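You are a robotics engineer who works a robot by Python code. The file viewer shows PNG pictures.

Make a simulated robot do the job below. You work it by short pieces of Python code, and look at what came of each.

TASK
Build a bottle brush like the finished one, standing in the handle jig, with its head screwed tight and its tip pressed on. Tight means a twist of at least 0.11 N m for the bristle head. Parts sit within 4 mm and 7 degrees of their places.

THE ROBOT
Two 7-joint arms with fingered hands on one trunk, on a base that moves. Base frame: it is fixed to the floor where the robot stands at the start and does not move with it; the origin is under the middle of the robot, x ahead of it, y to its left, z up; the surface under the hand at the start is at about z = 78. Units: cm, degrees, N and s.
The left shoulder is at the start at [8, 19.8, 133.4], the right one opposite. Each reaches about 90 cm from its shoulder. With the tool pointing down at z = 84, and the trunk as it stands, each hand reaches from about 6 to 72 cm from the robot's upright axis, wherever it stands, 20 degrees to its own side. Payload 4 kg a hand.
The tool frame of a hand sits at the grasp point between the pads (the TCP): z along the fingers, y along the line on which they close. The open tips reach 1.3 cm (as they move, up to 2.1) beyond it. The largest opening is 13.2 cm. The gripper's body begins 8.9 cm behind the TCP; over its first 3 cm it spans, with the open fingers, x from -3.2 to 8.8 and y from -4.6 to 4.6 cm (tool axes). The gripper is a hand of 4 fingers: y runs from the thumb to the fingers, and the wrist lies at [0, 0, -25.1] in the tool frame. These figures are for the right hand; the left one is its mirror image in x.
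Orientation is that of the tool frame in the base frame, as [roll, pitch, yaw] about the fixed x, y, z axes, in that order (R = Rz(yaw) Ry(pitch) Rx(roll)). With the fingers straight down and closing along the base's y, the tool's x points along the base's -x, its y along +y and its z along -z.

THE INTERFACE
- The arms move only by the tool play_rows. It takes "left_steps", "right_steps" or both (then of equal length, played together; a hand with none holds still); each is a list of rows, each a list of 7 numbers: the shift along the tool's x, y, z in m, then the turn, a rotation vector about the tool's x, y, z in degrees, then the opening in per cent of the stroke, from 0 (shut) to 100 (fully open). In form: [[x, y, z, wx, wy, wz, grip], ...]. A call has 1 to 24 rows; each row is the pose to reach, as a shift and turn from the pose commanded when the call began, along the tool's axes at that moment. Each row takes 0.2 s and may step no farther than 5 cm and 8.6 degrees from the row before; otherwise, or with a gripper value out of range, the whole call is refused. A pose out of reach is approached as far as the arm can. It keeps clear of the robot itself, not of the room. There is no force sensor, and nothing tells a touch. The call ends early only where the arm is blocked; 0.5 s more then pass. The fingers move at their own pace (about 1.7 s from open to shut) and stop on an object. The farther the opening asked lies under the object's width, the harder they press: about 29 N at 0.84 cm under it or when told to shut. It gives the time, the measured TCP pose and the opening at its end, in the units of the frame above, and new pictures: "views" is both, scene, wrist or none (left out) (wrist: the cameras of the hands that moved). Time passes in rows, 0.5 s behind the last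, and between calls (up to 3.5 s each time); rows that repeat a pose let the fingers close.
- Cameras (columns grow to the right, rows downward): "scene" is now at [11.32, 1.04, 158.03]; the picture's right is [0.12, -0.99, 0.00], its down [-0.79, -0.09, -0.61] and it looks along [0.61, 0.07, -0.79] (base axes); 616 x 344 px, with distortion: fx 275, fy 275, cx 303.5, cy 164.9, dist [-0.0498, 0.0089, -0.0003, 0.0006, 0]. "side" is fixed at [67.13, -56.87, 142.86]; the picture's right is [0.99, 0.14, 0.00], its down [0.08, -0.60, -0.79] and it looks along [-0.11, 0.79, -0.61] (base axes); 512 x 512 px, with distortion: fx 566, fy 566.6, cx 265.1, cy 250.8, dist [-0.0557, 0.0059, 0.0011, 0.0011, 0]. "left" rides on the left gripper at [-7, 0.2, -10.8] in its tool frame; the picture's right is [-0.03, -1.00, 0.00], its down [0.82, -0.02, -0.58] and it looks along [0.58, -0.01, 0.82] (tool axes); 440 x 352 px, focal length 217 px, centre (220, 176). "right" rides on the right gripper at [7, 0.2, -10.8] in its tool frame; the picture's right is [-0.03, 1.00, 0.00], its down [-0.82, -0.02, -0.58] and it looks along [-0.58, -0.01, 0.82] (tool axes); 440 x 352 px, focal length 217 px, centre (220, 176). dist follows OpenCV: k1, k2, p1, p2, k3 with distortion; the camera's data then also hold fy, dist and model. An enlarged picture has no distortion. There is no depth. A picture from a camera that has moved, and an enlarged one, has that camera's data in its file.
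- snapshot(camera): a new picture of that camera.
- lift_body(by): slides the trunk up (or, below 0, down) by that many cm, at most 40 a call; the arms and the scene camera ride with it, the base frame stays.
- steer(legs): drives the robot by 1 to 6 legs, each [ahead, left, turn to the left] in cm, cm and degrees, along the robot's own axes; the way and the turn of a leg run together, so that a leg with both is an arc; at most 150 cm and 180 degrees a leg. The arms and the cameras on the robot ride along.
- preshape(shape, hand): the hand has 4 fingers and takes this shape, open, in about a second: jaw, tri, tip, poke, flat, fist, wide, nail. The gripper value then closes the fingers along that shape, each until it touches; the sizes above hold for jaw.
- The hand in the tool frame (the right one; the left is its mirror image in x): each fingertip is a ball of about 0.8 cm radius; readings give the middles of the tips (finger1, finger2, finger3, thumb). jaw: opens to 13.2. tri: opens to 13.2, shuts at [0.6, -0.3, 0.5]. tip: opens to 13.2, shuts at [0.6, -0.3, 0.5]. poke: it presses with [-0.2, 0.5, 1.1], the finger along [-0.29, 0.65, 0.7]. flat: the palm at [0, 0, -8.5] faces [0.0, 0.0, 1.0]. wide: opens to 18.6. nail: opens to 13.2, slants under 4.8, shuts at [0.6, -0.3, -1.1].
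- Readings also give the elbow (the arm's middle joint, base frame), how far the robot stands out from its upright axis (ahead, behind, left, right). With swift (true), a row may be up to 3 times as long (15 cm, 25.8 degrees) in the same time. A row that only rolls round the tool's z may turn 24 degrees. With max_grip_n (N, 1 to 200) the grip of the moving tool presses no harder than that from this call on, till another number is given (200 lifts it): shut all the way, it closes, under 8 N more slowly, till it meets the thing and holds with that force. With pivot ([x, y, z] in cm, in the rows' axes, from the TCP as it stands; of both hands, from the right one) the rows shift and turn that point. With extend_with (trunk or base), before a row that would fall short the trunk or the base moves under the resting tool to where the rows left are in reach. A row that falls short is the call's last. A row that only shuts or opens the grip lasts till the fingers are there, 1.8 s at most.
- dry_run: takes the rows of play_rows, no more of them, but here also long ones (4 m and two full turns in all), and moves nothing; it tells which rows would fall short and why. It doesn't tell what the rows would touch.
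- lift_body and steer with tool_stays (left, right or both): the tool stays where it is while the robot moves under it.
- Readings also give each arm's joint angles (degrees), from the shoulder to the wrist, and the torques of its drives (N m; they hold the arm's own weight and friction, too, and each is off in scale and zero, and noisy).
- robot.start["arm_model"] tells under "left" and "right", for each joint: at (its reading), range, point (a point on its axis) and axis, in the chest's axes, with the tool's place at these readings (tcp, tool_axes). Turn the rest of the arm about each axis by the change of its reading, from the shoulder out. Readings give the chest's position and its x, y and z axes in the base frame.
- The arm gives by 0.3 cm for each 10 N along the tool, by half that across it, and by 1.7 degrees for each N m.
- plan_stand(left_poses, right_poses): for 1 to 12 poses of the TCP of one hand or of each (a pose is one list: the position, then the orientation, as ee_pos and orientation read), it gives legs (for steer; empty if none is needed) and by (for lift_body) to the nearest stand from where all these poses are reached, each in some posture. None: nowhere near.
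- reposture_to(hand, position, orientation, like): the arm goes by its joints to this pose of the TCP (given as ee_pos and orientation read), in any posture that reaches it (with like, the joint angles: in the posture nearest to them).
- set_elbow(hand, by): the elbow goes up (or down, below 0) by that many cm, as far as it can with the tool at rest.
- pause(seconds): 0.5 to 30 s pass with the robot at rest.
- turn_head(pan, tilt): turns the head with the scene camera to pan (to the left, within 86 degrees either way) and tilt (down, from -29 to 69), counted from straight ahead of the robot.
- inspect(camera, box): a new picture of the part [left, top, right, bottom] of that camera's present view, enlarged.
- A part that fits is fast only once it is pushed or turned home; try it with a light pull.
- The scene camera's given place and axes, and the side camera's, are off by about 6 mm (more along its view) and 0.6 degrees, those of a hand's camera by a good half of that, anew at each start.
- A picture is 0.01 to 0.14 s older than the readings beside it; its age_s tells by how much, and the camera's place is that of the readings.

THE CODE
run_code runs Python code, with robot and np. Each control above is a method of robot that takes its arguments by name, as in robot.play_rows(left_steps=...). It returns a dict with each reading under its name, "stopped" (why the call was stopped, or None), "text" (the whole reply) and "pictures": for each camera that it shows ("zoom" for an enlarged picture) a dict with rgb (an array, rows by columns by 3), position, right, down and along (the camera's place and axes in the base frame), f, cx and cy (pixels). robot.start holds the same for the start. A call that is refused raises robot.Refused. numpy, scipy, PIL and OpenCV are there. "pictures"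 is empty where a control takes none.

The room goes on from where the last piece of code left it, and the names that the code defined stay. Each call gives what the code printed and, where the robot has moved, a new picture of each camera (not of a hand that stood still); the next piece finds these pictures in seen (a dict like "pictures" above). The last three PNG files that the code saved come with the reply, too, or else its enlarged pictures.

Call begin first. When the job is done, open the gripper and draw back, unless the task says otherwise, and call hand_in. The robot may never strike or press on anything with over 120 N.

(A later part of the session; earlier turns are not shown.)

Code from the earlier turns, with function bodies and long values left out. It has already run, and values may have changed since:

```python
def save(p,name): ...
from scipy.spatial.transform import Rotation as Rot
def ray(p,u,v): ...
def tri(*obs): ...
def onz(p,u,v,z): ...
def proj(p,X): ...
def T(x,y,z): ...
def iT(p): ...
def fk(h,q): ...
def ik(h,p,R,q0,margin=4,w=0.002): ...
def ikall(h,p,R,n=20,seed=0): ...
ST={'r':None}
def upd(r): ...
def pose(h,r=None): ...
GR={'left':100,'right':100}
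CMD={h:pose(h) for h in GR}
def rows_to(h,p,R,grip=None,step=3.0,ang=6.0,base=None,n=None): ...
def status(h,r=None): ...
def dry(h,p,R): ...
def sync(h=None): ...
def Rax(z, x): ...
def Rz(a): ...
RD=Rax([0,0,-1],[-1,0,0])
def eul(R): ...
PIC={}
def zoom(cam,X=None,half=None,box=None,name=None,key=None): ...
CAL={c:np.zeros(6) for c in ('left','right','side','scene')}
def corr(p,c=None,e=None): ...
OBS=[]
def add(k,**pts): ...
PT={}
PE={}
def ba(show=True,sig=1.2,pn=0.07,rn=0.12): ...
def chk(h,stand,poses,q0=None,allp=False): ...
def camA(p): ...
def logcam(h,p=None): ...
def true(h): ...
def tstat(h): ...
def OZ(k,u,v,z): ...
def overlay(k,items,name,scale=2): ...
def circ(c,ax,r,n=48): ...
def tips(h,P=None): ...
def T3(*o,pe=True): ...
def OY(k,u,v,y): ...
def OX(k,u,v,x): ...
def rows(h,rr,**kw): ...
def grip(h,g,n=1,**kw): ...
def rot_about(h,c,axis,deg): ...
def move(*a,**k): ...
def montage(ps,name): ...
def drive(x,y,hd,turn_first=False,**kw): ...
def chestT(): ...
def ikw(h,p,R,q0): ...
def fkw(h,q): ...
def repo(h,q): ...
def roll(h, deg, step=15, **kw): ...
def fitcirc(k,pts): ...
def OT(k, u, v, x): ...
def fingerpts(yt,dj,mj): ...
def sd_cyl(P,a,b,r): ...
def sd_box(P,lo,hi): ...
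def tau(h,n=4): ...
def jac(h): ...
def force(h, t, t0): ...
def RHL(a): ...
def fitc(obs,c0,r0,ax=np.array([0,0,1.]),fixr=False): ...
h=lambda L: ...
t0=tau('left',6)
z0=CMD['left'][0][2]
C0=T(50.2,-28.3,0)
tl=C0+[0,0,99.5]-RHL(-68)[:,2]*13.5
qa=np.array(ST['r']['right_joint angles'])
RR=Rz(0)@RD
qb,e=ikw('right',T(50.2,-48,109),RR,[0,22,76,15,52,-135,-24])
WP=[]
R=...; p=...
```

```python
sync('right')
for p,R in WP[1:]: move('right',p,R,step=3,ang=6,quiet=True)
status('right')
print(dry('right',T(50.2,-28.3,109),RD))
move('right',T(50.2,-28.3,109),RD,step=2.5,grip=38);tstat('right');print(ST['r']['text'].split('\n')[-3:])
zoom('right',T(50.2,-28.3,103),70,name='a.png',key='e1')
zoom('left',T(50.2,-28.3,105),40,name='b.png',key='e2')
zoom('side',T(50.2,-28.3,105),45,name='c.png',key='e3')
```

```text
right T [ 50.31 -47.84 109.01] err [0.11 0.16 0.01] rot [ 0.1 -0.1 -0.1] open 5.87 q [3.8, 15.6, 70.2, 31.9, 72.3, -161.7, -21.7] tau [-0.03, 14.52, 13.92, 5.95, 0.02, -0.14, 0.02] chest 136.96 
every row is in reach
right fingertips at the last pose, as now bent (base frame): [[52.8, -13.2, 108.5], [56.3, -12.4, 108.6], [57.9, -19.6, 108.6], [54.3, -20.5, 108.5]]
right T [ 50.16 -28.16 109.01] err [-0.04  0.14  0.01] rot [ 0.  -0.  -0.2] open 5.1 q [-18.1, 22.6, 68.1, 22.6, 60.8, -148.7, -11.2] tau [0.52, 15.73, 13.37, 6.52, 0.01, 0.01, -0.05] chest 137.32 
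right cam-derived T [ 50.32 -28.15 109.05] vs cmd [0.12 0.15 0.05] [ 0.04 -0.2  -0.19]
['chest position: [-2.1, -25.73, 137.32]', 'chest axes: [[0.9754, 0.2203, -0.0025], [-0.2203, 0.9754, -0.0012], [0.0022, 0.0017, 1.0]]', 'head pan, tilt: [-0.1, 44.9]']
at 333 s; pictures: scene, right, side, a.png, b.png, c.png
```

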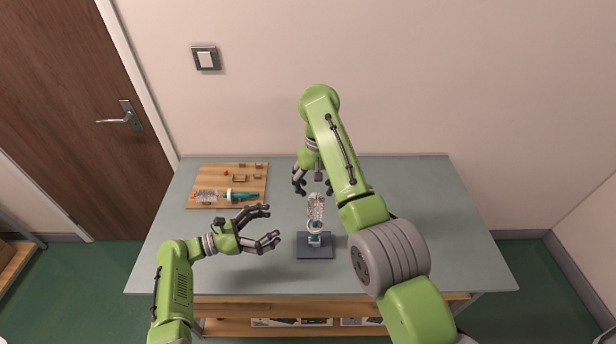

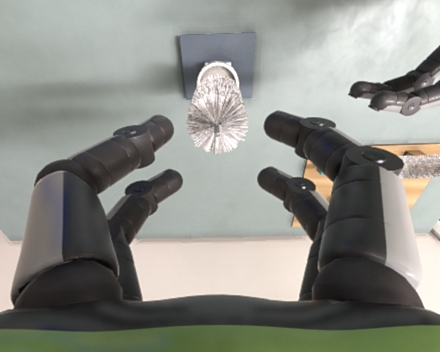

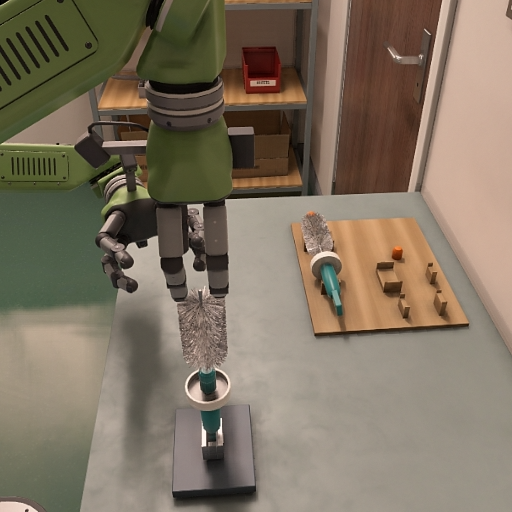

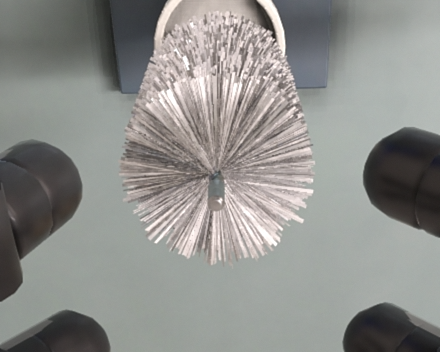

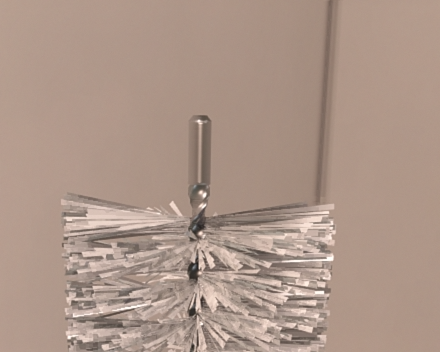

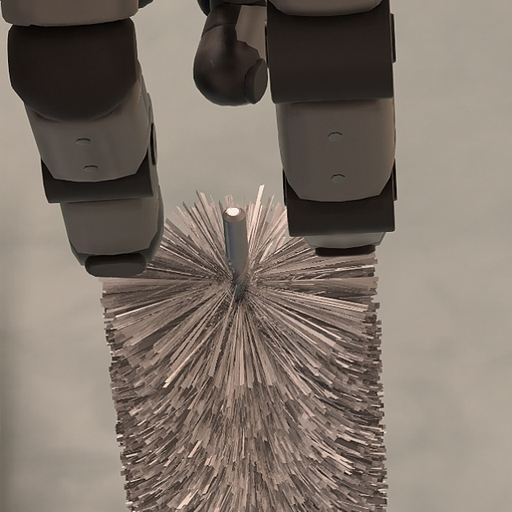

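```python
add('e1',wt2=(218,203),pmm=(122,92) if False else (122,92));OBS[:]=[o for o in OBS if not(o[0]=='e1' and o[1]=='pmm')]
add('e1',ppm=(122,92),ppp=(327,87));add('e2',wt2=(200,116.5));add('e3',wt2=(232,211))
ba(show=False);print(iT(PT['wt2']),iT(PT['hs3']),PE['e1'],PE['e2'],CAL)
AX=(PT['wt2']*0.6+PT['hs3']*0.4)
print('axis at grip',iT(AX))
roll('right',-145);status('right')
pg=np.array([AX[0],AX[1],100.5])+T(-0.04,-0.1,0)
move('right',[pg[0],pg[1],105],step=1.5,quiet=True)
move('right',pg,step=0.8);tstat('right');print(ST['r']['right_fingertips'])
zoom('right',box=[130,80,310,224],name='a.png',key='e4')
zoom('left',T(50.2,-28.3,97),90,name='b.png',key='e5')
```

```text
[ 50.25 -28.29 105.6 ] [ 50.19 -28.29  91.96] [ 0.   -0.03 -0.    0.06  0.03 -0.02] [-0.02  0.01  0.   -0.01 -0.02 -0.01] {'left': array([ 0.28, -0.17,  0.3 , -0.46, -0.04,  0.49]), 'right': array([ 0.  ,  0.42,  0.14, -0.03,  0.  ,  0.15]), 'side': array([ 0.11,  0.18,  0.79, -0.16,  0.19, -0.1 ]), 'scene': array([ 0.07,  0.02, -1.25,  0.32, -0.07,  0.26])}
axis at grip [ 50.22 -28.29 100.15]
right T [ 50.29 -28.36 109.12] err [ 0.09 -0.06  0.12] rot [-0.14 -0.02 -0.2 ] open 5.1 q [-17.9, 24.4, 56.7, 37.4, 75.3, -165.2, -141.7] tau [0.2, 15.33, 14.06, 6.38, -0.04, -0.07, 0.0] chest 137.22 
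right T [ 50.12 -28.43 100.51] err [-0.06 -0.03  0.01] rot [-0.08  0.06 -0.2 ] open 5.1 q [-18.0, 24.4, 35.6, 54.0, 62.6, -151.0, -154.4] tau [0.43, 15.12, 14.41, 6.46, -0.05, -0.04, -0.05] chest 137.22 
right cam-derived T [ 50.28 -28.28 100.53] vs cmd [0.1  0.11 0.03] [-0.14  0.01 -0.21]
[[1.86, 3.25, 0.46], [-1.8, 3.18, 0.5], [-1.78, -3.23, 0.45], [1.73, -3.32, 0.45]]
at 338 s; pictures: scene, right, side, a.png, b.png
```

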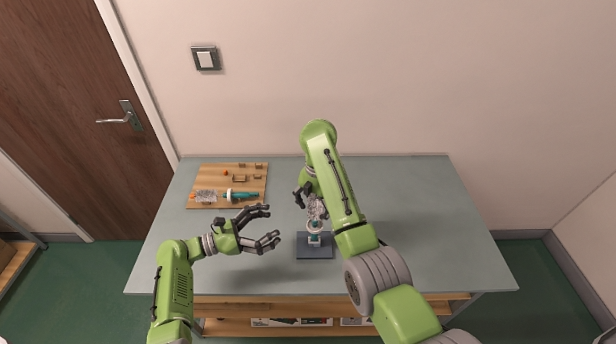

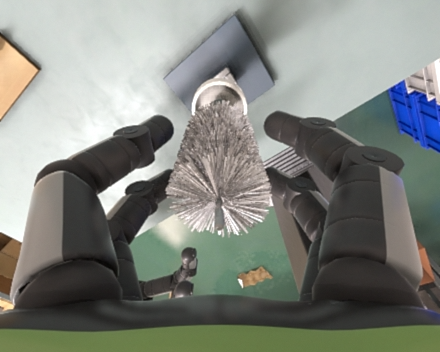

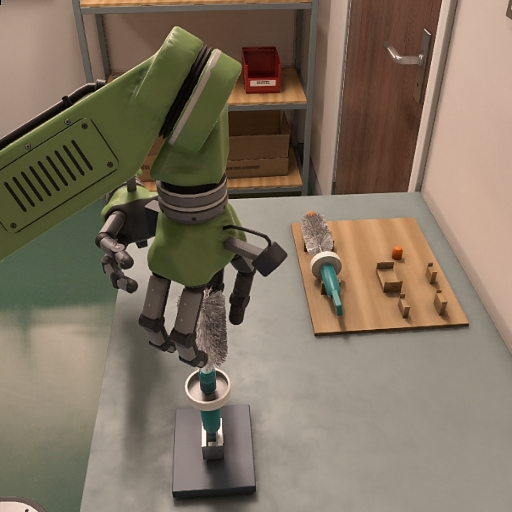

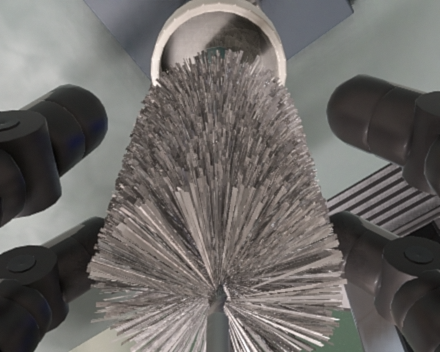

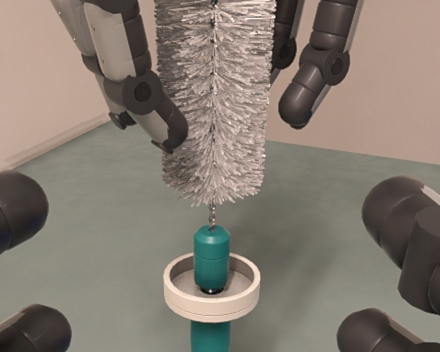

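```python
SBOX=None
def sockpic(key=None):
    return zoom('left',box=[180,130,254,189],key=key)
s0=sockpic('sk0');T7=tau('right',12);print('free',T7)
r=grip('right',13,5,max_grip_n=5);upd(robot.pause(seconds=1));print(ST['r']['right_opening'],ST['r']['right_fingertips'])
t=tau('right',6);print('gripped',force('right',t,T7),t[6]-T7[6])
move('right',CMD['right'][0]+[0,0,-0.08],quiet=True);t=tau('right',6);print('pressed',force('right',t,T7),t[6]-T7[6])
s1=sockpic()
def turn(deg,pitch=0.13,step=6,n=6):
    k=int(np.ceil(abs(deg)/step));rr=[[0,0,pitch*deg/360*(i+1)/k/100,0,0,deg*(i+1)/k,GR['right']] for i in range(k)]
    r=rows('right',rr);p,R=CMD['right'];CMD['right']=(p+R[:,2]*pitch*deg/360,R@Rz(deg))
    t=tau('right',n);pm,Rm=pose('right')
    print('q7',ST['r']['right_joint angles'][6],'M %.3f'%(t[6]-T7[6]),'F',force('right',t,T7),'err',iT(pm-CMD['right'][0]),iT(Rot.from_matrix(Rm@CMD['right'][1].T).as_rotvec(degrees=True)),'open',ST['r']['right_opening'],r['stopped'] or '')
    return t[6]-T7[6]
for i in range(3): turn(30)
s2=sockpic();montage([s0,s1,s2],'a.png')
zoom('side',T(50.2,-28.3,87),60,name='b.png',key='e6')
```

```text
free [ 0.18 15.37 13.74  6.31 -0.08 -0.05 -0.03]
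2.64 [[1.86, 1.98, 0.42], [-1.8, 2.05, 0.49], [-1.73, -2.07, 0.53], [1.74, -1.85, 0.48]]
gripped [-0.06  0.06 -0.14] 0.0175
pressed [-0.11  0.07  1.8 ] 0.010833333333333334
q7 -128.3 M 0.034 F [-0.3   0.06  1.35] err [0.04 0.05 0.11] [ 0.04 -0.09  0.1 ] open 2.65 
q7 -101.4 M 0.059 F [-0.25  0.23  2.36] err [0.13 0.04 0.04] [-0.23 -0.28  0.  ] open 2.65 
q7 -73.9 M 0.053 F [-0.03  0.02 -0.65] err [0.07 0.05 0.08] [-0.28 -0.05  0.  ] open 2.63
at 364 s; pictures: scene, right, side, a.png, b.png
```

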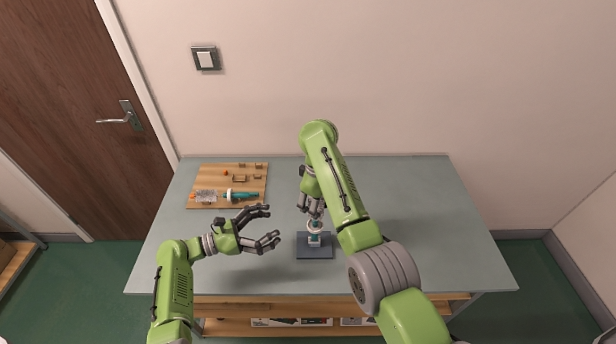

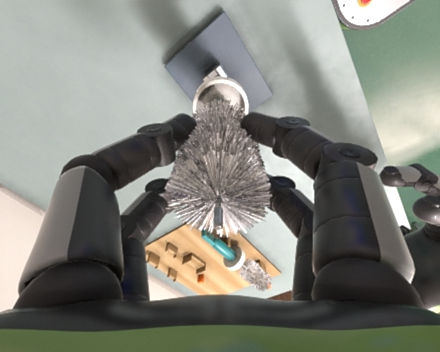

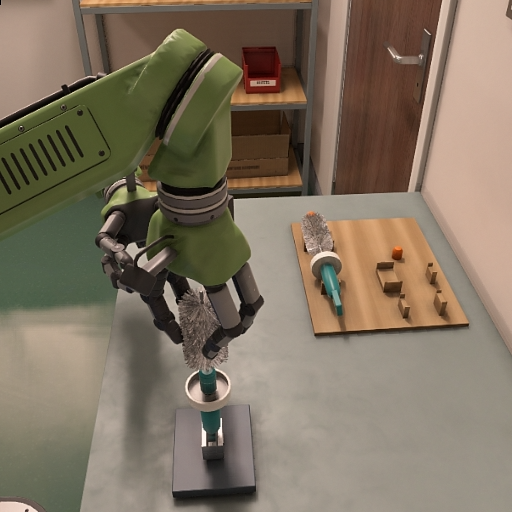

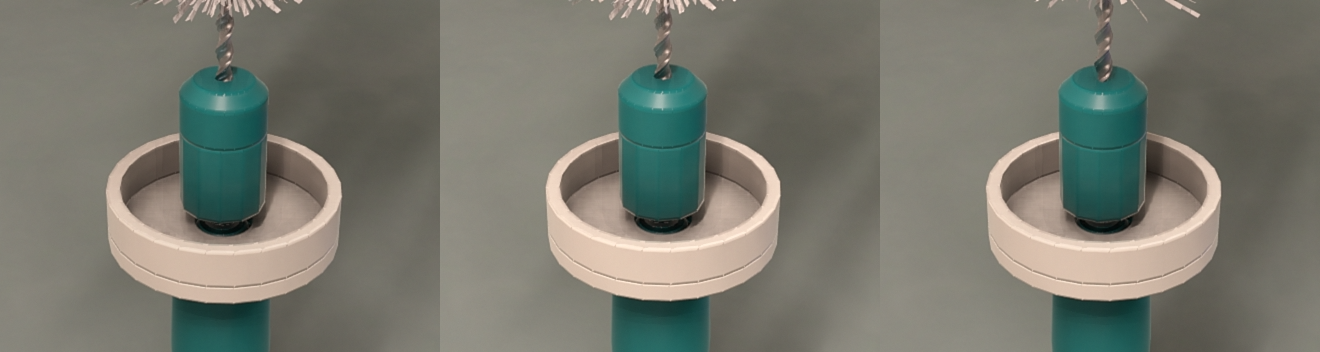

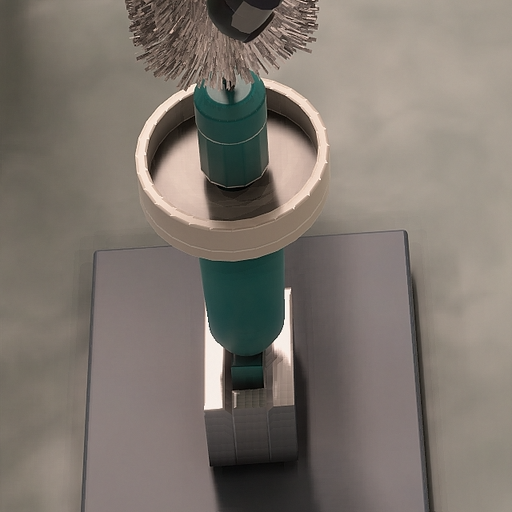

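```python
ims=[s2]
for i in range(6):
    m=turn(40,pitch=0.2,n=5)
    if i in (2,5): ims.append(sockpic())
    if m>0.14: break
montage(ims,'a.png');status('right')
```

```text
q7 -37.8 M 0.014 F [ 0.07 -0.05 -0.23] err [ 0.25 -0.05  0.1 ] [-0.22  0.04  0.3 ] open 2.62 
q7 -1.0 M 0.066 F [ 0.03 -0.03  1.67] err [ 0.21 -0.1   0.1 ] [ 0.01 -0.22 -0.1 ] open 2.57 
q7 36.6 M 0.050 F [-0.27 -0.04  1.8 ] err [ 0.16 -0.08  0.18] [-0.04  0.09  0.1 ] open 2.57 
q7 77.3 M 0.002 F [-0.29 -0.02  0.7 ] err [ 0.11 -0.16  0.07] [ 0.03  0.1  -0.  ] open 2.63 
q7 117.3 M 0.058 F [-0.09  0.08  0.95] err [ 0.11 -0.08  0.16] [-0.23  0.33  0.1 ] open 2.57 
q7 157.2 M 0.052 F [0.12 0.1  1.62] err [ 0.17 -0.06  0.09] [-0.21 -0.08  0.2 ] open 2.57 
right T [ 50.35 -28.45 100.34] err [ 0.17 -0.06  0.09] rot [-0.21 -0.08  0.2 ] open 2.57 q [-17.9, 18.1, 70.3, 13.0, 44.5, -126.4, 157.2] tau [0.16, 14.33, 13.01, 5.53, -0.06, -0.09, 0.03] chest 135.88
at 388 s; pictures: scene, right, side, a.png
```

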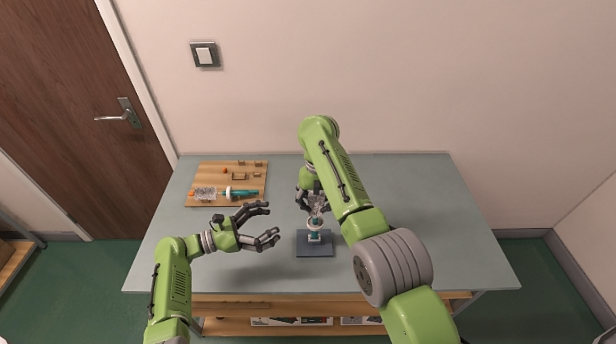

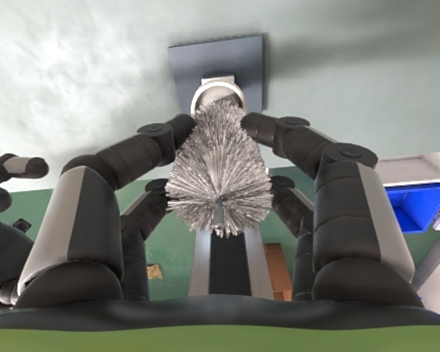

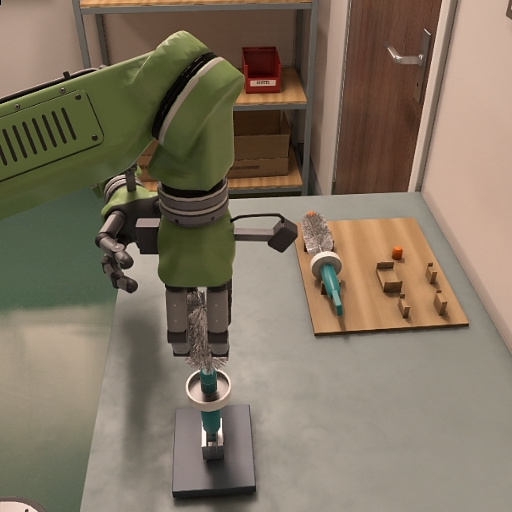

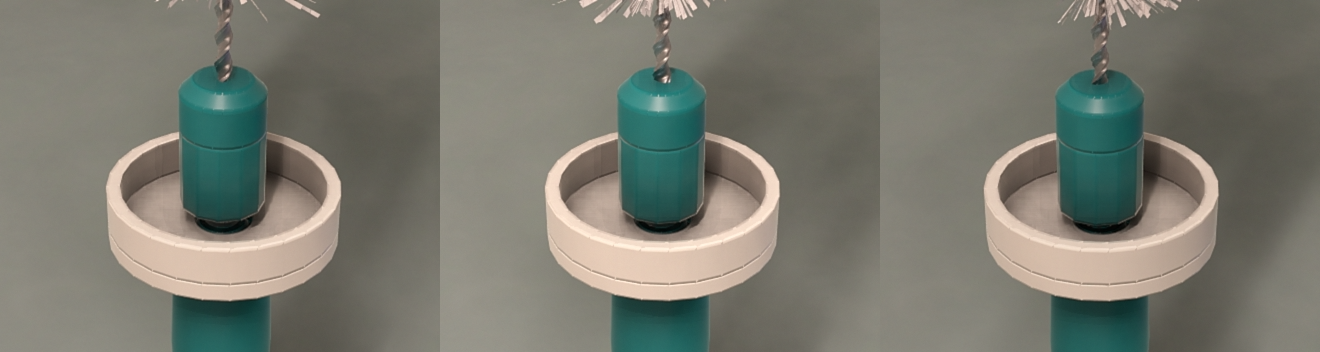

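```python
def release():
    move('right',CMD['right'][0]+[0,0,0.05],quiet=True)
    rows('right',[[0,0,0,0,0,0,g] for g in (22,26,32,38,38)]);GR['right']=38
def regrip(back=330,N=5):
    global T7
    release();roll('right',-back,step=15);upd(robot.pause(seconds=0.5));status('right')
    T7=tau('right',8)
    grip('right',13,5,max_grip_n=N);upd(robot.pause(seconds=0.7));print(ST['r']['right_opening'],ST['r']['right_fingertips'],'T7',T7[6])
    move('right',CMD['right'][0]+[0,0,-0.05],quiet=True)
regrip()
ims=[sockpic()]
for i in range(8):
    m=turn(41,pitch=0.2,n=5)
    if i in (3,7): ims.append(sockpic())
    if m>0.13: ims.append(sockpic());break
montage(ims,'a.png');status('right')
```

```text
right T [ 50.25 -28.46 100.29] err [ 0.06 -0.06 -0.01] rot [-0.06 -0.08 -0.2 ] open 5.07 q [-17.9, 24.5, 38.2, 52.7, 65.4, -154.4, -151.8] tau [-0.07, 15.12, 14.21, 6.8, -0.12, -0.07, 0.0] chest 135.49 
2.72 [[1.8, 1.85, 0.44], [-1.85, 2.03, 0.4], [-1.78, -2.15, 0.46], [1.9, -1.95, 0.36]] T7 1.734723475976807e-18
q7 -116.0 M 0.048 F [ 0.17 -0.26 -1.24] err [ 0.1  -0.13  0.09] [-0.1  -0.02 -0.3 ] open 2.72 
q7 -79.8 M 0.012 F [-0.67 -0.04 -0.84] err [ 0.17 -0.05  0.04] [-0.18  0.09 -0.1 ] open 2.72 
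q7 -41.9 M -0.004 F [-0.18  0.02 -0.88] err [0.04 0.02 0.17] [-0.17  0.15 -0.1 ] open 2.51 
q7 -4.9 M 0.022 F [-0.45  0.01 -1.15] err [0.07 0.05 0.17] [-0.19  0.07 -0.1 ] open 2.63 
q7 32.9 M 0.012 F [-0.47 -0.03 -0.91] err [ 0.04 -0.02  0.05] [ 0.17  0.1  -0.1 ] open 2.68 
q7 74.4 M -0.028 F [-0.09  0.05 -1.03] err [ 0.01 -0.07  0.04] [0.04 0.2  0.1 ] open 2.67 
q7 116.5 M 0.012 F [-0.25 -0.06 -1.3 ] err [ 0.02 -0.04  0.06] [-0.04 -0.28 -0.3 ] open 2.67 
q7 157.5 M -0.012 F [-0.52  0.06 -0.79] err [ 0.19 -0.12  0.09] [-0.22 -0.29 -0.1 ] open 2.68 
right T [ 50.38 -28.52 100.16] err [ 0.19 -0.12  0.09] rot [-0.22 -0.29 -0.1 ] open 2.68 q [-17.9, 18.8, 73.2, 11.5, 46.5, -129.6, 157.5] tau [0.21, 15.46, 14.19, 6.98, -0.06, -0.05, 0.01] chest 133.61
at 435 s; pictures: scene, side, a.png
```

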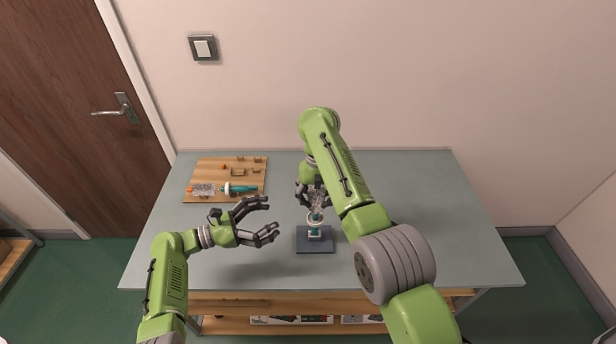

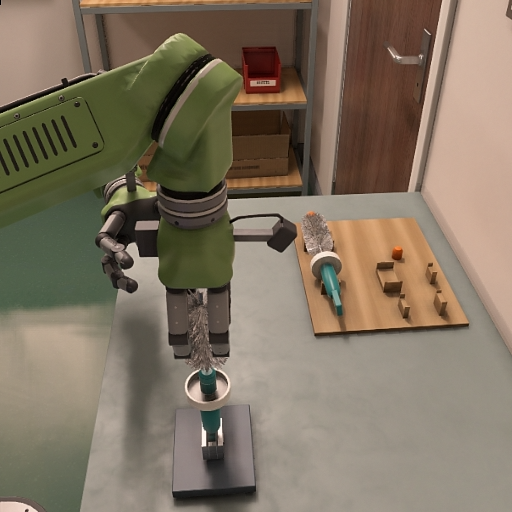

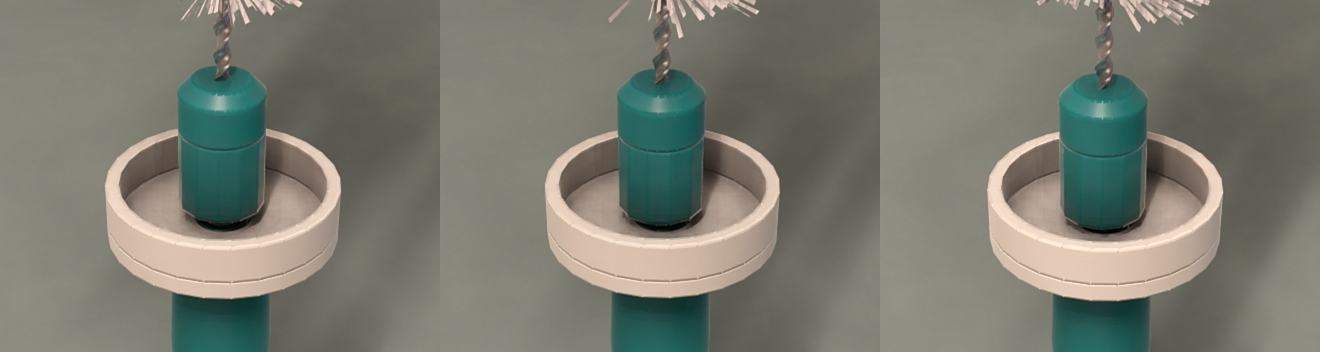

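```python
def stroke(n=11,deg=30,lim=0.12,push=0.06):
    regrip(back=float(min(330,ST['r']['right_joint angles'][6]+172)))
    move('right',CMD['right'][0]+[0,0,-push],quiet=True)
    ims=[sockpic()]
    for i in range(n):
        m=turn(deg,pitch=0.13,n=5)
        if i==n//2: ims.append(sockpic())
        if m>lim: break
    ims.append(sockpic());montage(ims,'a.png');status('right');return m
stroke()
```

```text
right T [ 50.28 -28.47 100.26] err [ 0.1  -0.08  0.14] rot [-0.03  0.14 -0.3 ] open 4.89 q [-17.8, 23.0, 45.9, 46.5, 65.9, -154.7, -152.7] tau [-0.01, 15.33, 14.15, 5.95, -0.04, -0.07, 0.07] chest 133.77 
2.54 [[1.84, 2.04, 0.33], [-1.82, 2.01, 0.49], [-1.92, -1.98, 0.47], [1.92, -1.9, 0.44]] T7 0.025000000000000005
q7 -127.6 M -0.023 F [-0.24 -0.14  2.38] err [ 0.14 -0.07  0.28] [ 0.13 -0.04 -0.  ] open 2.56 
q7 -101.5 M 0.011 F [-0.11 -0.04  0.93] err [0.07 0.04 0.32] [-0.21 -0.19 -0.2 ] open 2.53 
q7 -75.2 M -0.011 F [-1.06 -0.07  1.31] err [ 0.19 -0.13  0.22] [-0.17 -0.25 -0.1 ] open 2.54 
q7 -46.9 M 0.007 F [-0.38  0.14  1.86] err [ 0.05 -0.17  0.15] [ 0.04 -0.09 -0.3 ] open 2.41 
q7 -20.0 M -0.015 F [-0.39  0.1   2.04] err [ 0.04 -0.16  0.15] [ 0.31  0.08 -0.1 ] open 2.41 
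q7 9.2 M -0.015 F [-0.54 -0.1   2.11] err [ 0.15 -0.05  0.19] [-0.17 -0.25  0.1 ] open 2.41 
q7 36.6 M -0.007 F [-0.76 -0.04  0.27] err [ 0.12 -0.11  0.22] [ 0.04 -0.09 -0.1 ] open 2.4 
q7 64.8 M -0.023 F [-0.52 -0.16  2.03] err [ 0.13 -0.06  0.19] [-0.19  0.21  0.1 ] open 2.41 
q7 94.5 M -0.005 F [-0.76  0.14  2.21] err [ 0.04 -0.02  0.28] [0.03 0.22 0.1 ] open 2.41 
q7 124.5 M -0.015 F [-0.85  0.16  2.07] err [ 0.05 -0.01  0.28] [-0.09 -0.04  0.1 ] open 2.41 
q7 154.5 M -0.017 F [-0.89 -0.15  2.2 ] err [ 0.18 -0.03  0.18] [-0.12 -0.29  0.1 ] open 2.38 
right T [ 50.37 -28.42 100.07] err [ 0.18 -0.03  0.18] rot [-0.12 -0.29  0.1 ] open 2.38 q [-18.0, 20.6, 78.3, 1.4, 43.2, -124.2, 154.5] tau [-0.05, 14.05, 12.51, 6.06, -0.06, 0.1, 0.06] chest 133.13
at 488 s; pictures: scene, side, a.png
```

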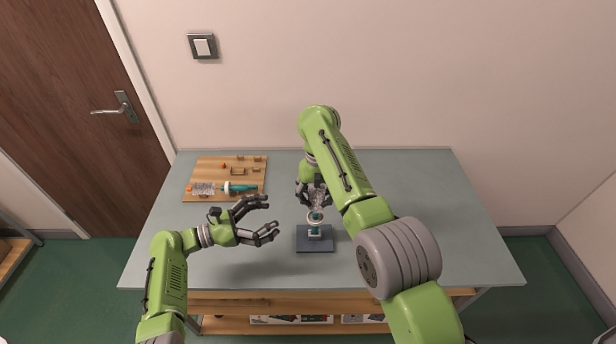

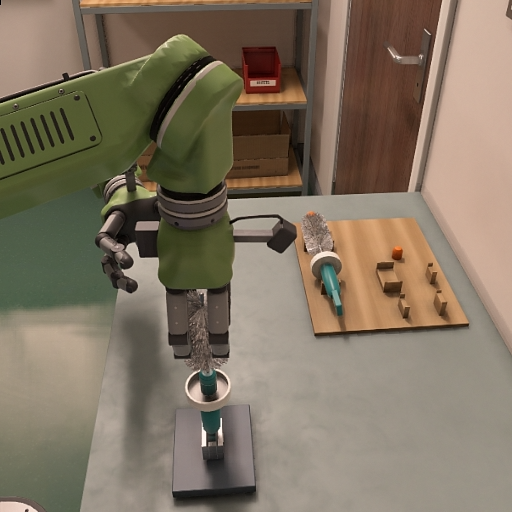

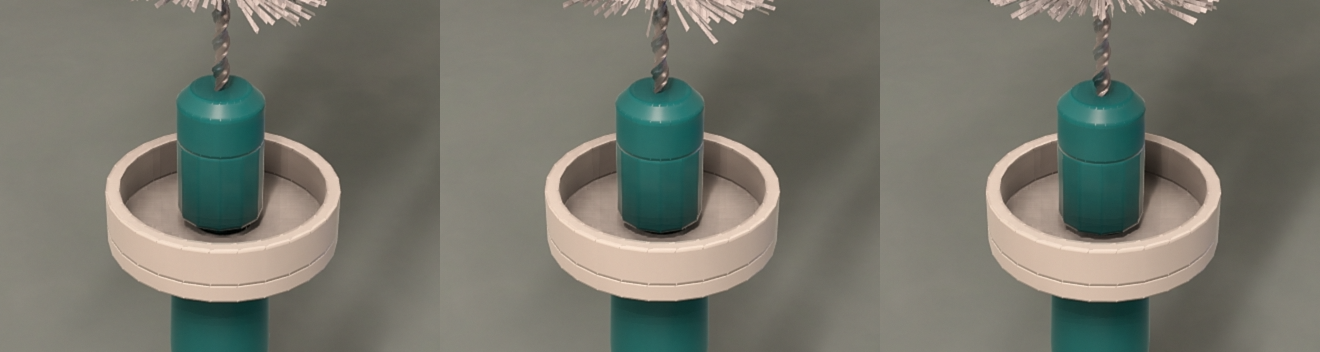

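```python
stroke(n=16,deg=20,lim=0.07,push=0.0)
```

```text
right T [ 50.23 -28.43 100.1 ] err [ 0.05 -0.04  0.16] rot [-0.14 -0.02 -0.  ] open 5.06 q [-17.9, 22.8, 46.5, 46.2, 65.5, -154.4, -149.7] tau [0.15, 15.9, 14.02, 6.07, -0.13, -0.05, 0.06] chest 133.49 
2.82 [[1.78, 1.9, 0.38], [-1.76, 2.06, 0.36], [-1.76, -1.99, 0.33], [1.92, -2.03, 0.39]] T7 0.0024999999999999988
q7 -132.8 M 0.014 F [ 0.04 -0.07 -0.68] err [0.13 0.02 0.12] [-0.37 -0.36 -0.1 ] open 2.79 
q7 -116.0 M 0.022 F [ 0.31 -0.1  -0.81] err [ 0.19 -0.03  0.14] [-0.02  0.1   0.3 ] open 2.66 
q7 -98.2 M 0.012 F [-0.14 -0.09 -1.28] err [ 0.13 -0.03  0.08] [-0.11 -0.09 -0.1 ] open 2.65 
q7 -80.5 M 0.014 F [ 0.06  0.38 -0.48] err [ 0.12 -0.    0.09] [ 0.   0.  -0.2] open 2.64 
q7 -62.7 M -0.008 F [-0.21  0.11 -0.62] err [0.09 0.03 0.23] [-0.07  0.07 -0.2 ] open 2.64 
q7 -44.1 M -0.020 F [ 0.   -0.07 -0.84] err [ 0.1  -0.13  0.17] [0.18 0.08 0.2 ] open 2.67 
q7 -25.8 M -0.017 F [-0.19  0.09 -0.54] err [0.04 0.03 0.13] [-0.  -0.  -0.2] open 2.72 
q7 -7.6 M 0.014 F [-0.2   0.26 -0.89] err [0.03 0.02 0.14] [-0.13  0.25 -0.3 ] open 2.72 
q7 12.0 M 0.052 F [-0.02 -0.05 -0.43] err [ 0.06 -0.15  0.13] [-0.18 -0.24 -0.1 ] open 2.67 
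q7 31.4 M 0.015 F [-0.4  -0.17 -0.17] err [ 0.09 -0.09  0.05] [-0.19  0.11  0.3 ] open 2.48 
q7 49.7 M 0.008 F [-0.62 -0.16 -0.16] err [ 0.21  0.01 -0.06] [ 0.14 -0.17 -0.1 ] open 2.45 
q7 68.3 M 0.008 F [-0.4   0.08  1.84] err [ 0.03 -0.06  0.11] [ 0.2  -0.02 -0.2 ] open 2.46 
q7 88.6 M 0.014 F [-0.2   0.04 -0.56] err [ 0.   -0.09  0.11] [ 0.09 -0.05 -0.2 ] open 2.65 
q7 108.3 M 0.004 F [-0.36 -0.14 -0.53] err [ 0.01 -0.09  0.14] [-0.28  0.15  0.2 ] open 2.63 
q7 128.6 M 0.010 F [-0.58 -0.3  -0.48] err [ 0.   -0.02  0.13] [-0.09 -0.04 -0.1 ] open 2.63 
q7 148.3 M 0.002 F [-0.59  0.09 -0.54] err [ 0.04 -0.06  0.14] [-0.01  0.1  -0.1 ] open 2.56 
right T [ 50.23 -28.45  99.92] err [ 0.04 -0.06  0.14] rot [-0.01  0.1  -0.1 ] open 2.56 q [-17.8, 21.0, 78.2, 1.1, 43.8, -124.7, 148.3] tau [-0.17, 15.21, 14.14, 6.61, -0.13, 0.02, 0.0] chest 132.62
at 555 s; pictures: scene, right, side, a.png
```

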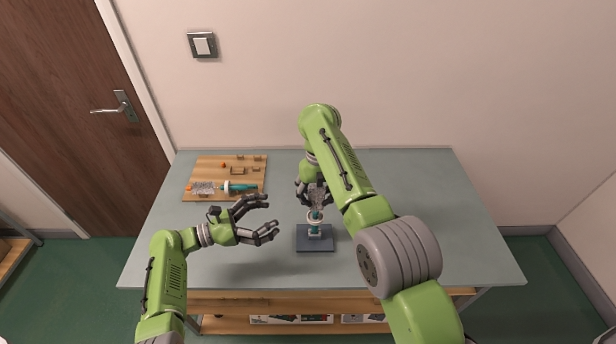

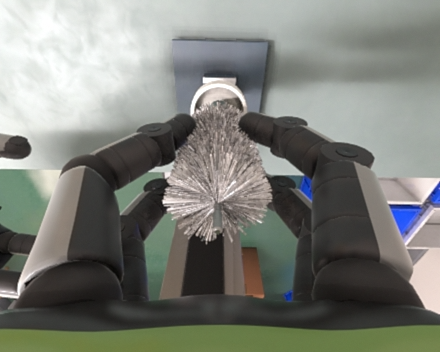

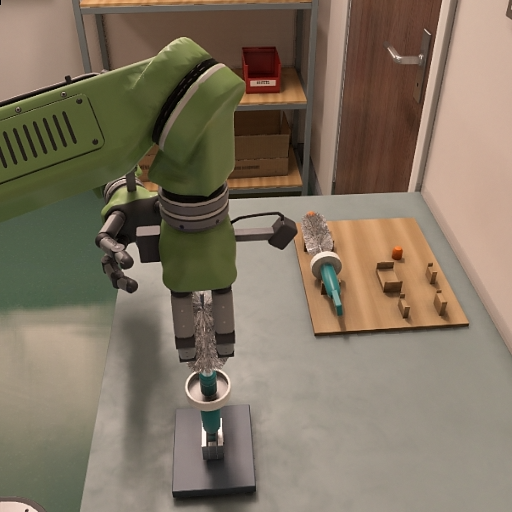

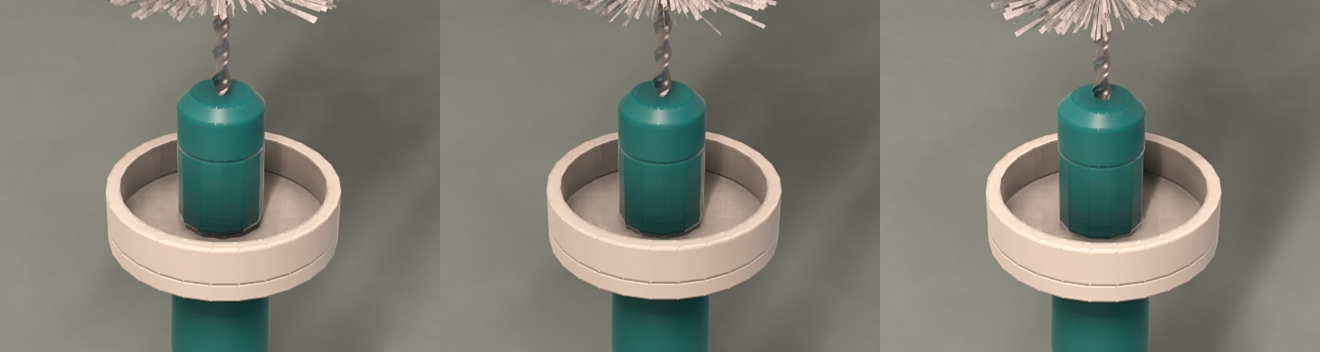

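```python
stroke(n=26,deg=12,lim=0.07,push=0.05)
```

```text
right T [ 50.22 -28.49  99.88] err [ 0.03 -0.1   0.05] rot [-0.12 -0.16 -0.1 ] open 5.05 q [-17.9, 23.1, 47.1, 45.3, 66.0, -155.1, -149.4] tau [-0.04, 14.94, 13.88, 6.01, -0.11, 0.01, 0.02] chest 133.13 
2.5 [[1.82, 2.04, 0.52], [-1.69, 1.98, 0.52], [-1.76, -2.08, 0.53], [1.91, -2.03, 0.48]] T7 0.0025000000000000005
q7 -139.5 M 0.003 F [-0.49  0.02  2.68] err [ 0.01 -0.09  0.11] [-0.21  0.08 -0.  ] open 2.56 
q7 -129.7 M 0.019 F [-0.19  0.18  1.55] err [ 0.02 -0.12  0.09] [-0.08 -0.27  0.  ] open 2.76 
q7 -119.3 M 0.012 F [-0.65  0.    1.58] err [ 0.05 -0.13  0.06] [-0.19 -0.06 -0.1 ] open 2.78 
q7 -109.0 M 0.032 F [-0.49 -0.11  2.29] err [0.12 0.01 0.08] [-0.28 -0.23  0.1 ] open 2.78 
q7 -98.4 M -0.015 F [-0.55  0.02  1.85] err [ 0.14 -0.04  0.11] [-0.1   0.01 -0.1 ] open 2.64 
q7 -88.0 M -0.013 F [-0.26  0.09  1.18] err [ 0.13 -0.17  0.06] [-0.03  0.22  0.3 ] open 2.76 
q7 -77.3 M 0.031 F [-0.69 -0.05  1.41] err [ 0.14 -0.16  0.05] [ 0.14  0.03 -0.1 ] open 2.76 
q7 -66.4 M -0.015 F [-0.52  0.06  1.11] err [0.11 0.02 0.04] [-0.07 -0.07 -0.2 ] open 2.72 
q7 -55.9 M 0.019 F [ 0.03 -0.    1.08] err [ 0.18 -0.01  0.1 ] [-0.  -0.   0.1] open 2.7 
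q7 -45.2 M 0.026 F [-0.06  0.21 -0.64] err [ 0.29 -0.06  0.24] [-0.33 -0.25  0.1 ] open 2.69 
q7 -34.3 M 0.026 F [-0.1  -0.11 -0.5 ] err [ 0.22 -0.07  0.22] [ 0.12 -0.08  0.  ] open 2.72 
q7 -23.6 M 0.007 F [-0.18 -0.05 -0.93] err [ 0.29 -0.07  0.22] [-0.1  0.   0.2] open 2.72 
q7 -12.7 M 0.021 F [-0.58  0.01 -0.96] err [ 0.3  -0.11  0.24] [-0.16 -0.27  0.1 ] open 2.72 
q7 -1.5 M 0.026 F [-0.33 -0.07 -0.75] err [ 0.25 -0.06  0.24] [-0.22 -0.01 -0.  ] open 2.72 
q7 9.4 M 0.024 F [-0.25 -0.18 -0.54] err [ 0.24 -0.08  0.24] [ 0.16 -0.12 -0.  ] open 2.64 
q7 20.4 M 0.007 F [-0.42  0.2   0.99] err [ 0.19 -0.16  0.17] [ 0.06 -0.22  0.  ] open 2.62 
q7 31.7 M 0.012 F [-0.24  0.15 -0.61] err [ 0.22 -0.07  0.05] [-0.27  0.08  0.1 ] open 2.62 
q7 43.7 M 0.029 F [-0.1   0.17 -0.63] err [ 0.1  -0.1   0.11] [-0.1  -0.03 -0.2 ] open 2.61 
q7 55.5 M 0.041 F [-0.32 -0.15 -0.35] err [0.09 0.06 0.01] [-0.31  0.07  0.1 ] open 2.66 
q7 67.4 M -0.004 F [-0.31 -0.22 -0.34] err [0.1  0.06 0.01] [-0.1   0.01  0.1 ] open 2.66 
q7 79.5 M 0.009 F [-0.92 -0.18 -0.15] err [0.07 0.07 0.01] [-0.19 -0.25  0.  ] open 2.66 
q7 91.5 M 0.015 F [-0.86 -0.02 -0.39] err [-0.01 -0.01  0.04] [-0.05 -0.09 -0.  ] open 2.57 
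q7 103.4 M 0.067 F [-1.19  0.02 -0.93] err [ 0.08 -0.02  0.08] [-0.14 -0.15  0.1 ] open 2.59 
q7 115.3 M 0.115 F [-1.61 -0.07 -0.97] err [ 0.11 -0.04  0.08] [ 0.06 -0.08  0.1 ] open 2.64 
right T [ 50.29 -28.44  99.7 ] err [ 0.11 -0.04  0.08] rot [ 0.06 -0.08  0.1 ] open 2.64 q [-17.8, 20.6, 77.9, 1.3, 43.0, -123.8, 115.3] tau [0.61, 15.75, 14.5, 7.15, -0.17, 0.16, 0.1] chest 133.13
at 640 s; pictures: scene, right, side, a.png
```

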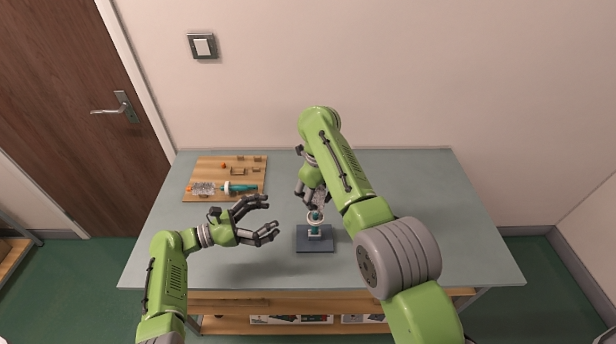

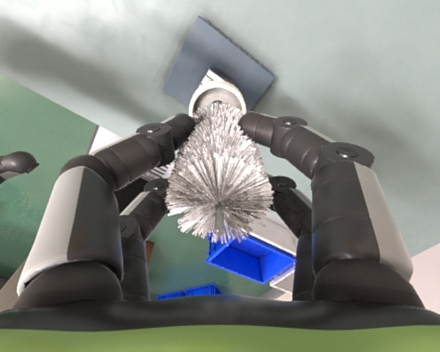

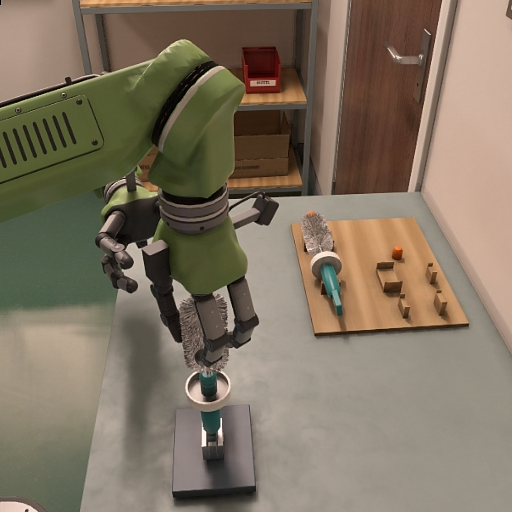

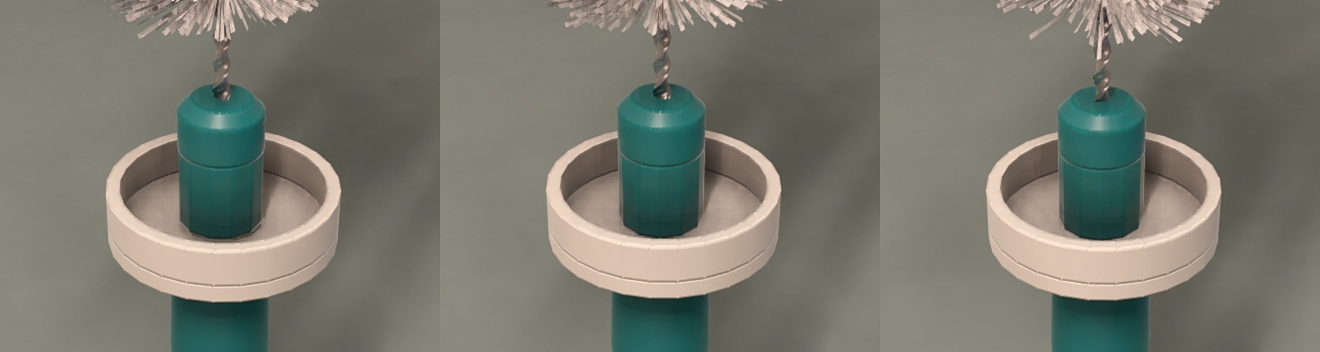

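```python
j0=zoom('side',box=[160,390,270,500]);w0=zoom('right',box=[160,150,280,246])
t=tau('right',16);print('now',t[6]-T7[6]);ws=[w0]
for i in range(4):
    m=turn(6,pitch=0.13,step=2,n=16);ws.append(zoom('right',box=[160,150,280,246]))
    if m>0.175: break
j1=zoom('side',box=[160,390,270,500]);montage([j0,j1],'a.png');montage([ws[0],ws[-1]],'b.png');print(ST['r']['right_fingertips'])
```

```text
now 0.10124999999999998
q7 121.2 M 0.115 F [-1.42  0.07 -1.55] err [ 0.07 -0.06  0.2 ] [-0.31 -0.06  0.3 ] open 2.65 
q7 127.2 M 0.144 F [-1.61 -0.28 -1.18] err [0.13 0.06 0.06] [ 0.03 -0.32  0.3 ] open 2.6 
q7 133.6 M 0.149 F [-1.48 -0.02 -1.25] err [ 0.12 -0.    0.07] [-0.28  0.23  0.1 ] open 2.56 
q7 139.1 M 0.192 F [-1.93 -0.01 -0.52] err [0.12 0.01 0.07] [-0.29 -0.06  0.4 ] open 2.56 
[[1.81, 1.89, 0.47], [-1.84, 2.01, 0.44], [-1.77, -1.94, 0.4], [1.91, -1.91, 0.47]]
at 682 s; pictures: scene, right, side, a.png, b.png
```

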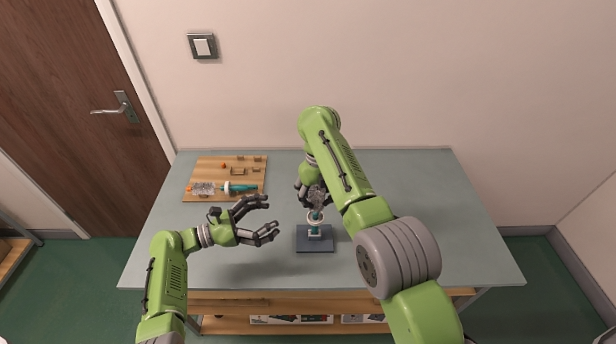

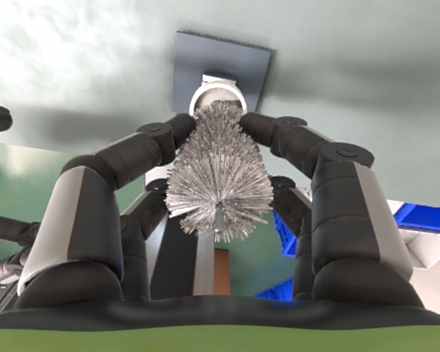

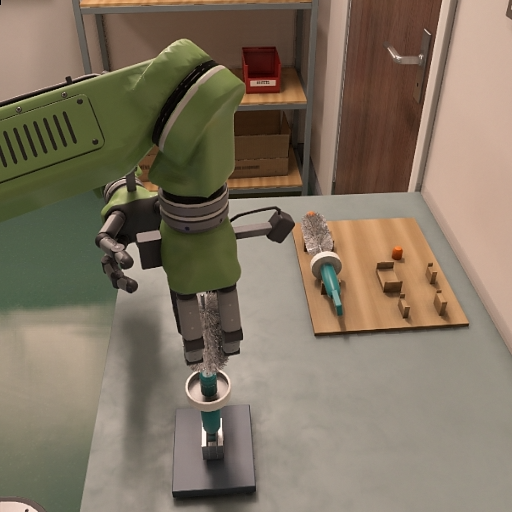

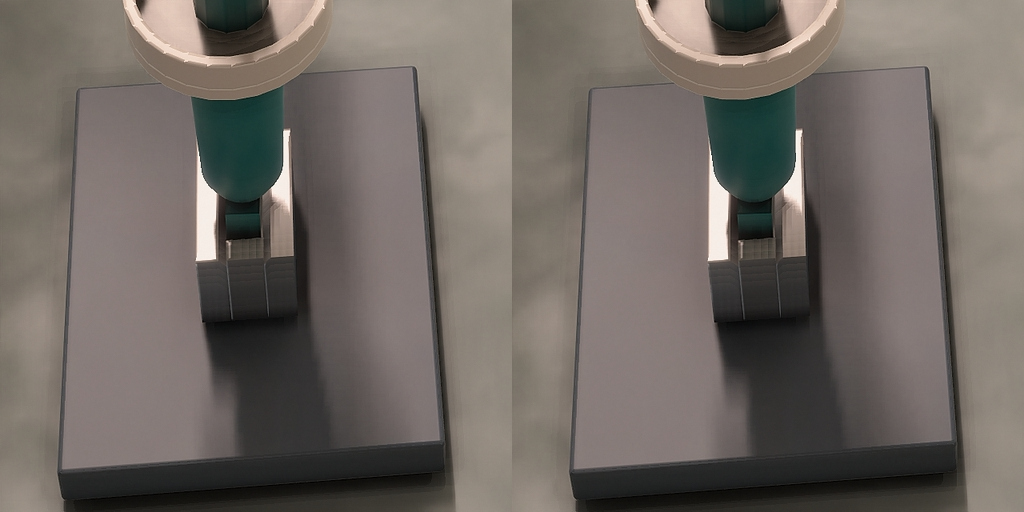

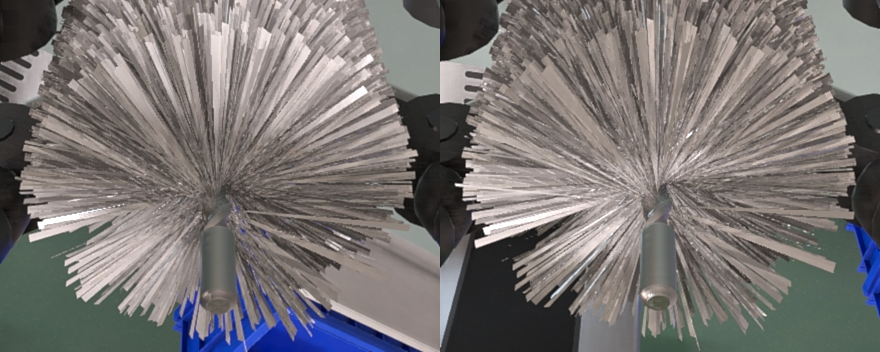

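```python
th=tau('right',24)
rows('right',[[0,0,0,0,0,0,g] for g in (22,26,32,38,38)]);GR['right']=38
tz=tau('right',24);print('held',th[6],'released',tz[6],'twist',th[6]-tz[6])
move('right',CMD['right'][0]+[0,0,3],step=1,quiet=True)
roll('right',-140)
move('right',[CMD['right'][0][0],CMD['right'][0][1],109.5],step=1.2)
sockpic('sk9');save(PIC['sk9'],'a.png')
move('right',T(50,-50,109),step=2.5)
zoom('side',T(50.2,-28.3,94),125,name='b.png',key='v1')
zoom('left',T(50.2,-28.3,94),140,name='c.png',key='v2')
```

```text
held 0.15375000000000003 released 0.010000000000000002 twist 0.14375000000000002
right T [ 50.4  -28.47 109.69] err [ 0.21 -0.08  0.19] rot [-0.27 -0.08 -0.4 ] open 5.03 q [-17.9, 27.8, 74.7, 12.5, 64.3, -153.2, 21.2] tau [0.41, 15.25, 13.28, 6.08, 0.06, -0.1, -0.04] chest 133.13 
right T [ 50.   -49.91 109.22] err [-0.    0.09  0.22] rot [ 0.04 -0.14 -0.2 ] open 5.03 q [6.2, 19.3, 82.8, 14.4, 68.0, -157.0, 0.5] tau [-0.18, 14.06, 13.47, 5.75, -0.09, -0.11, 0.01] chest 133.01
at 715 s; pictures: scene, right, side, a.png, b.png, c.png
```

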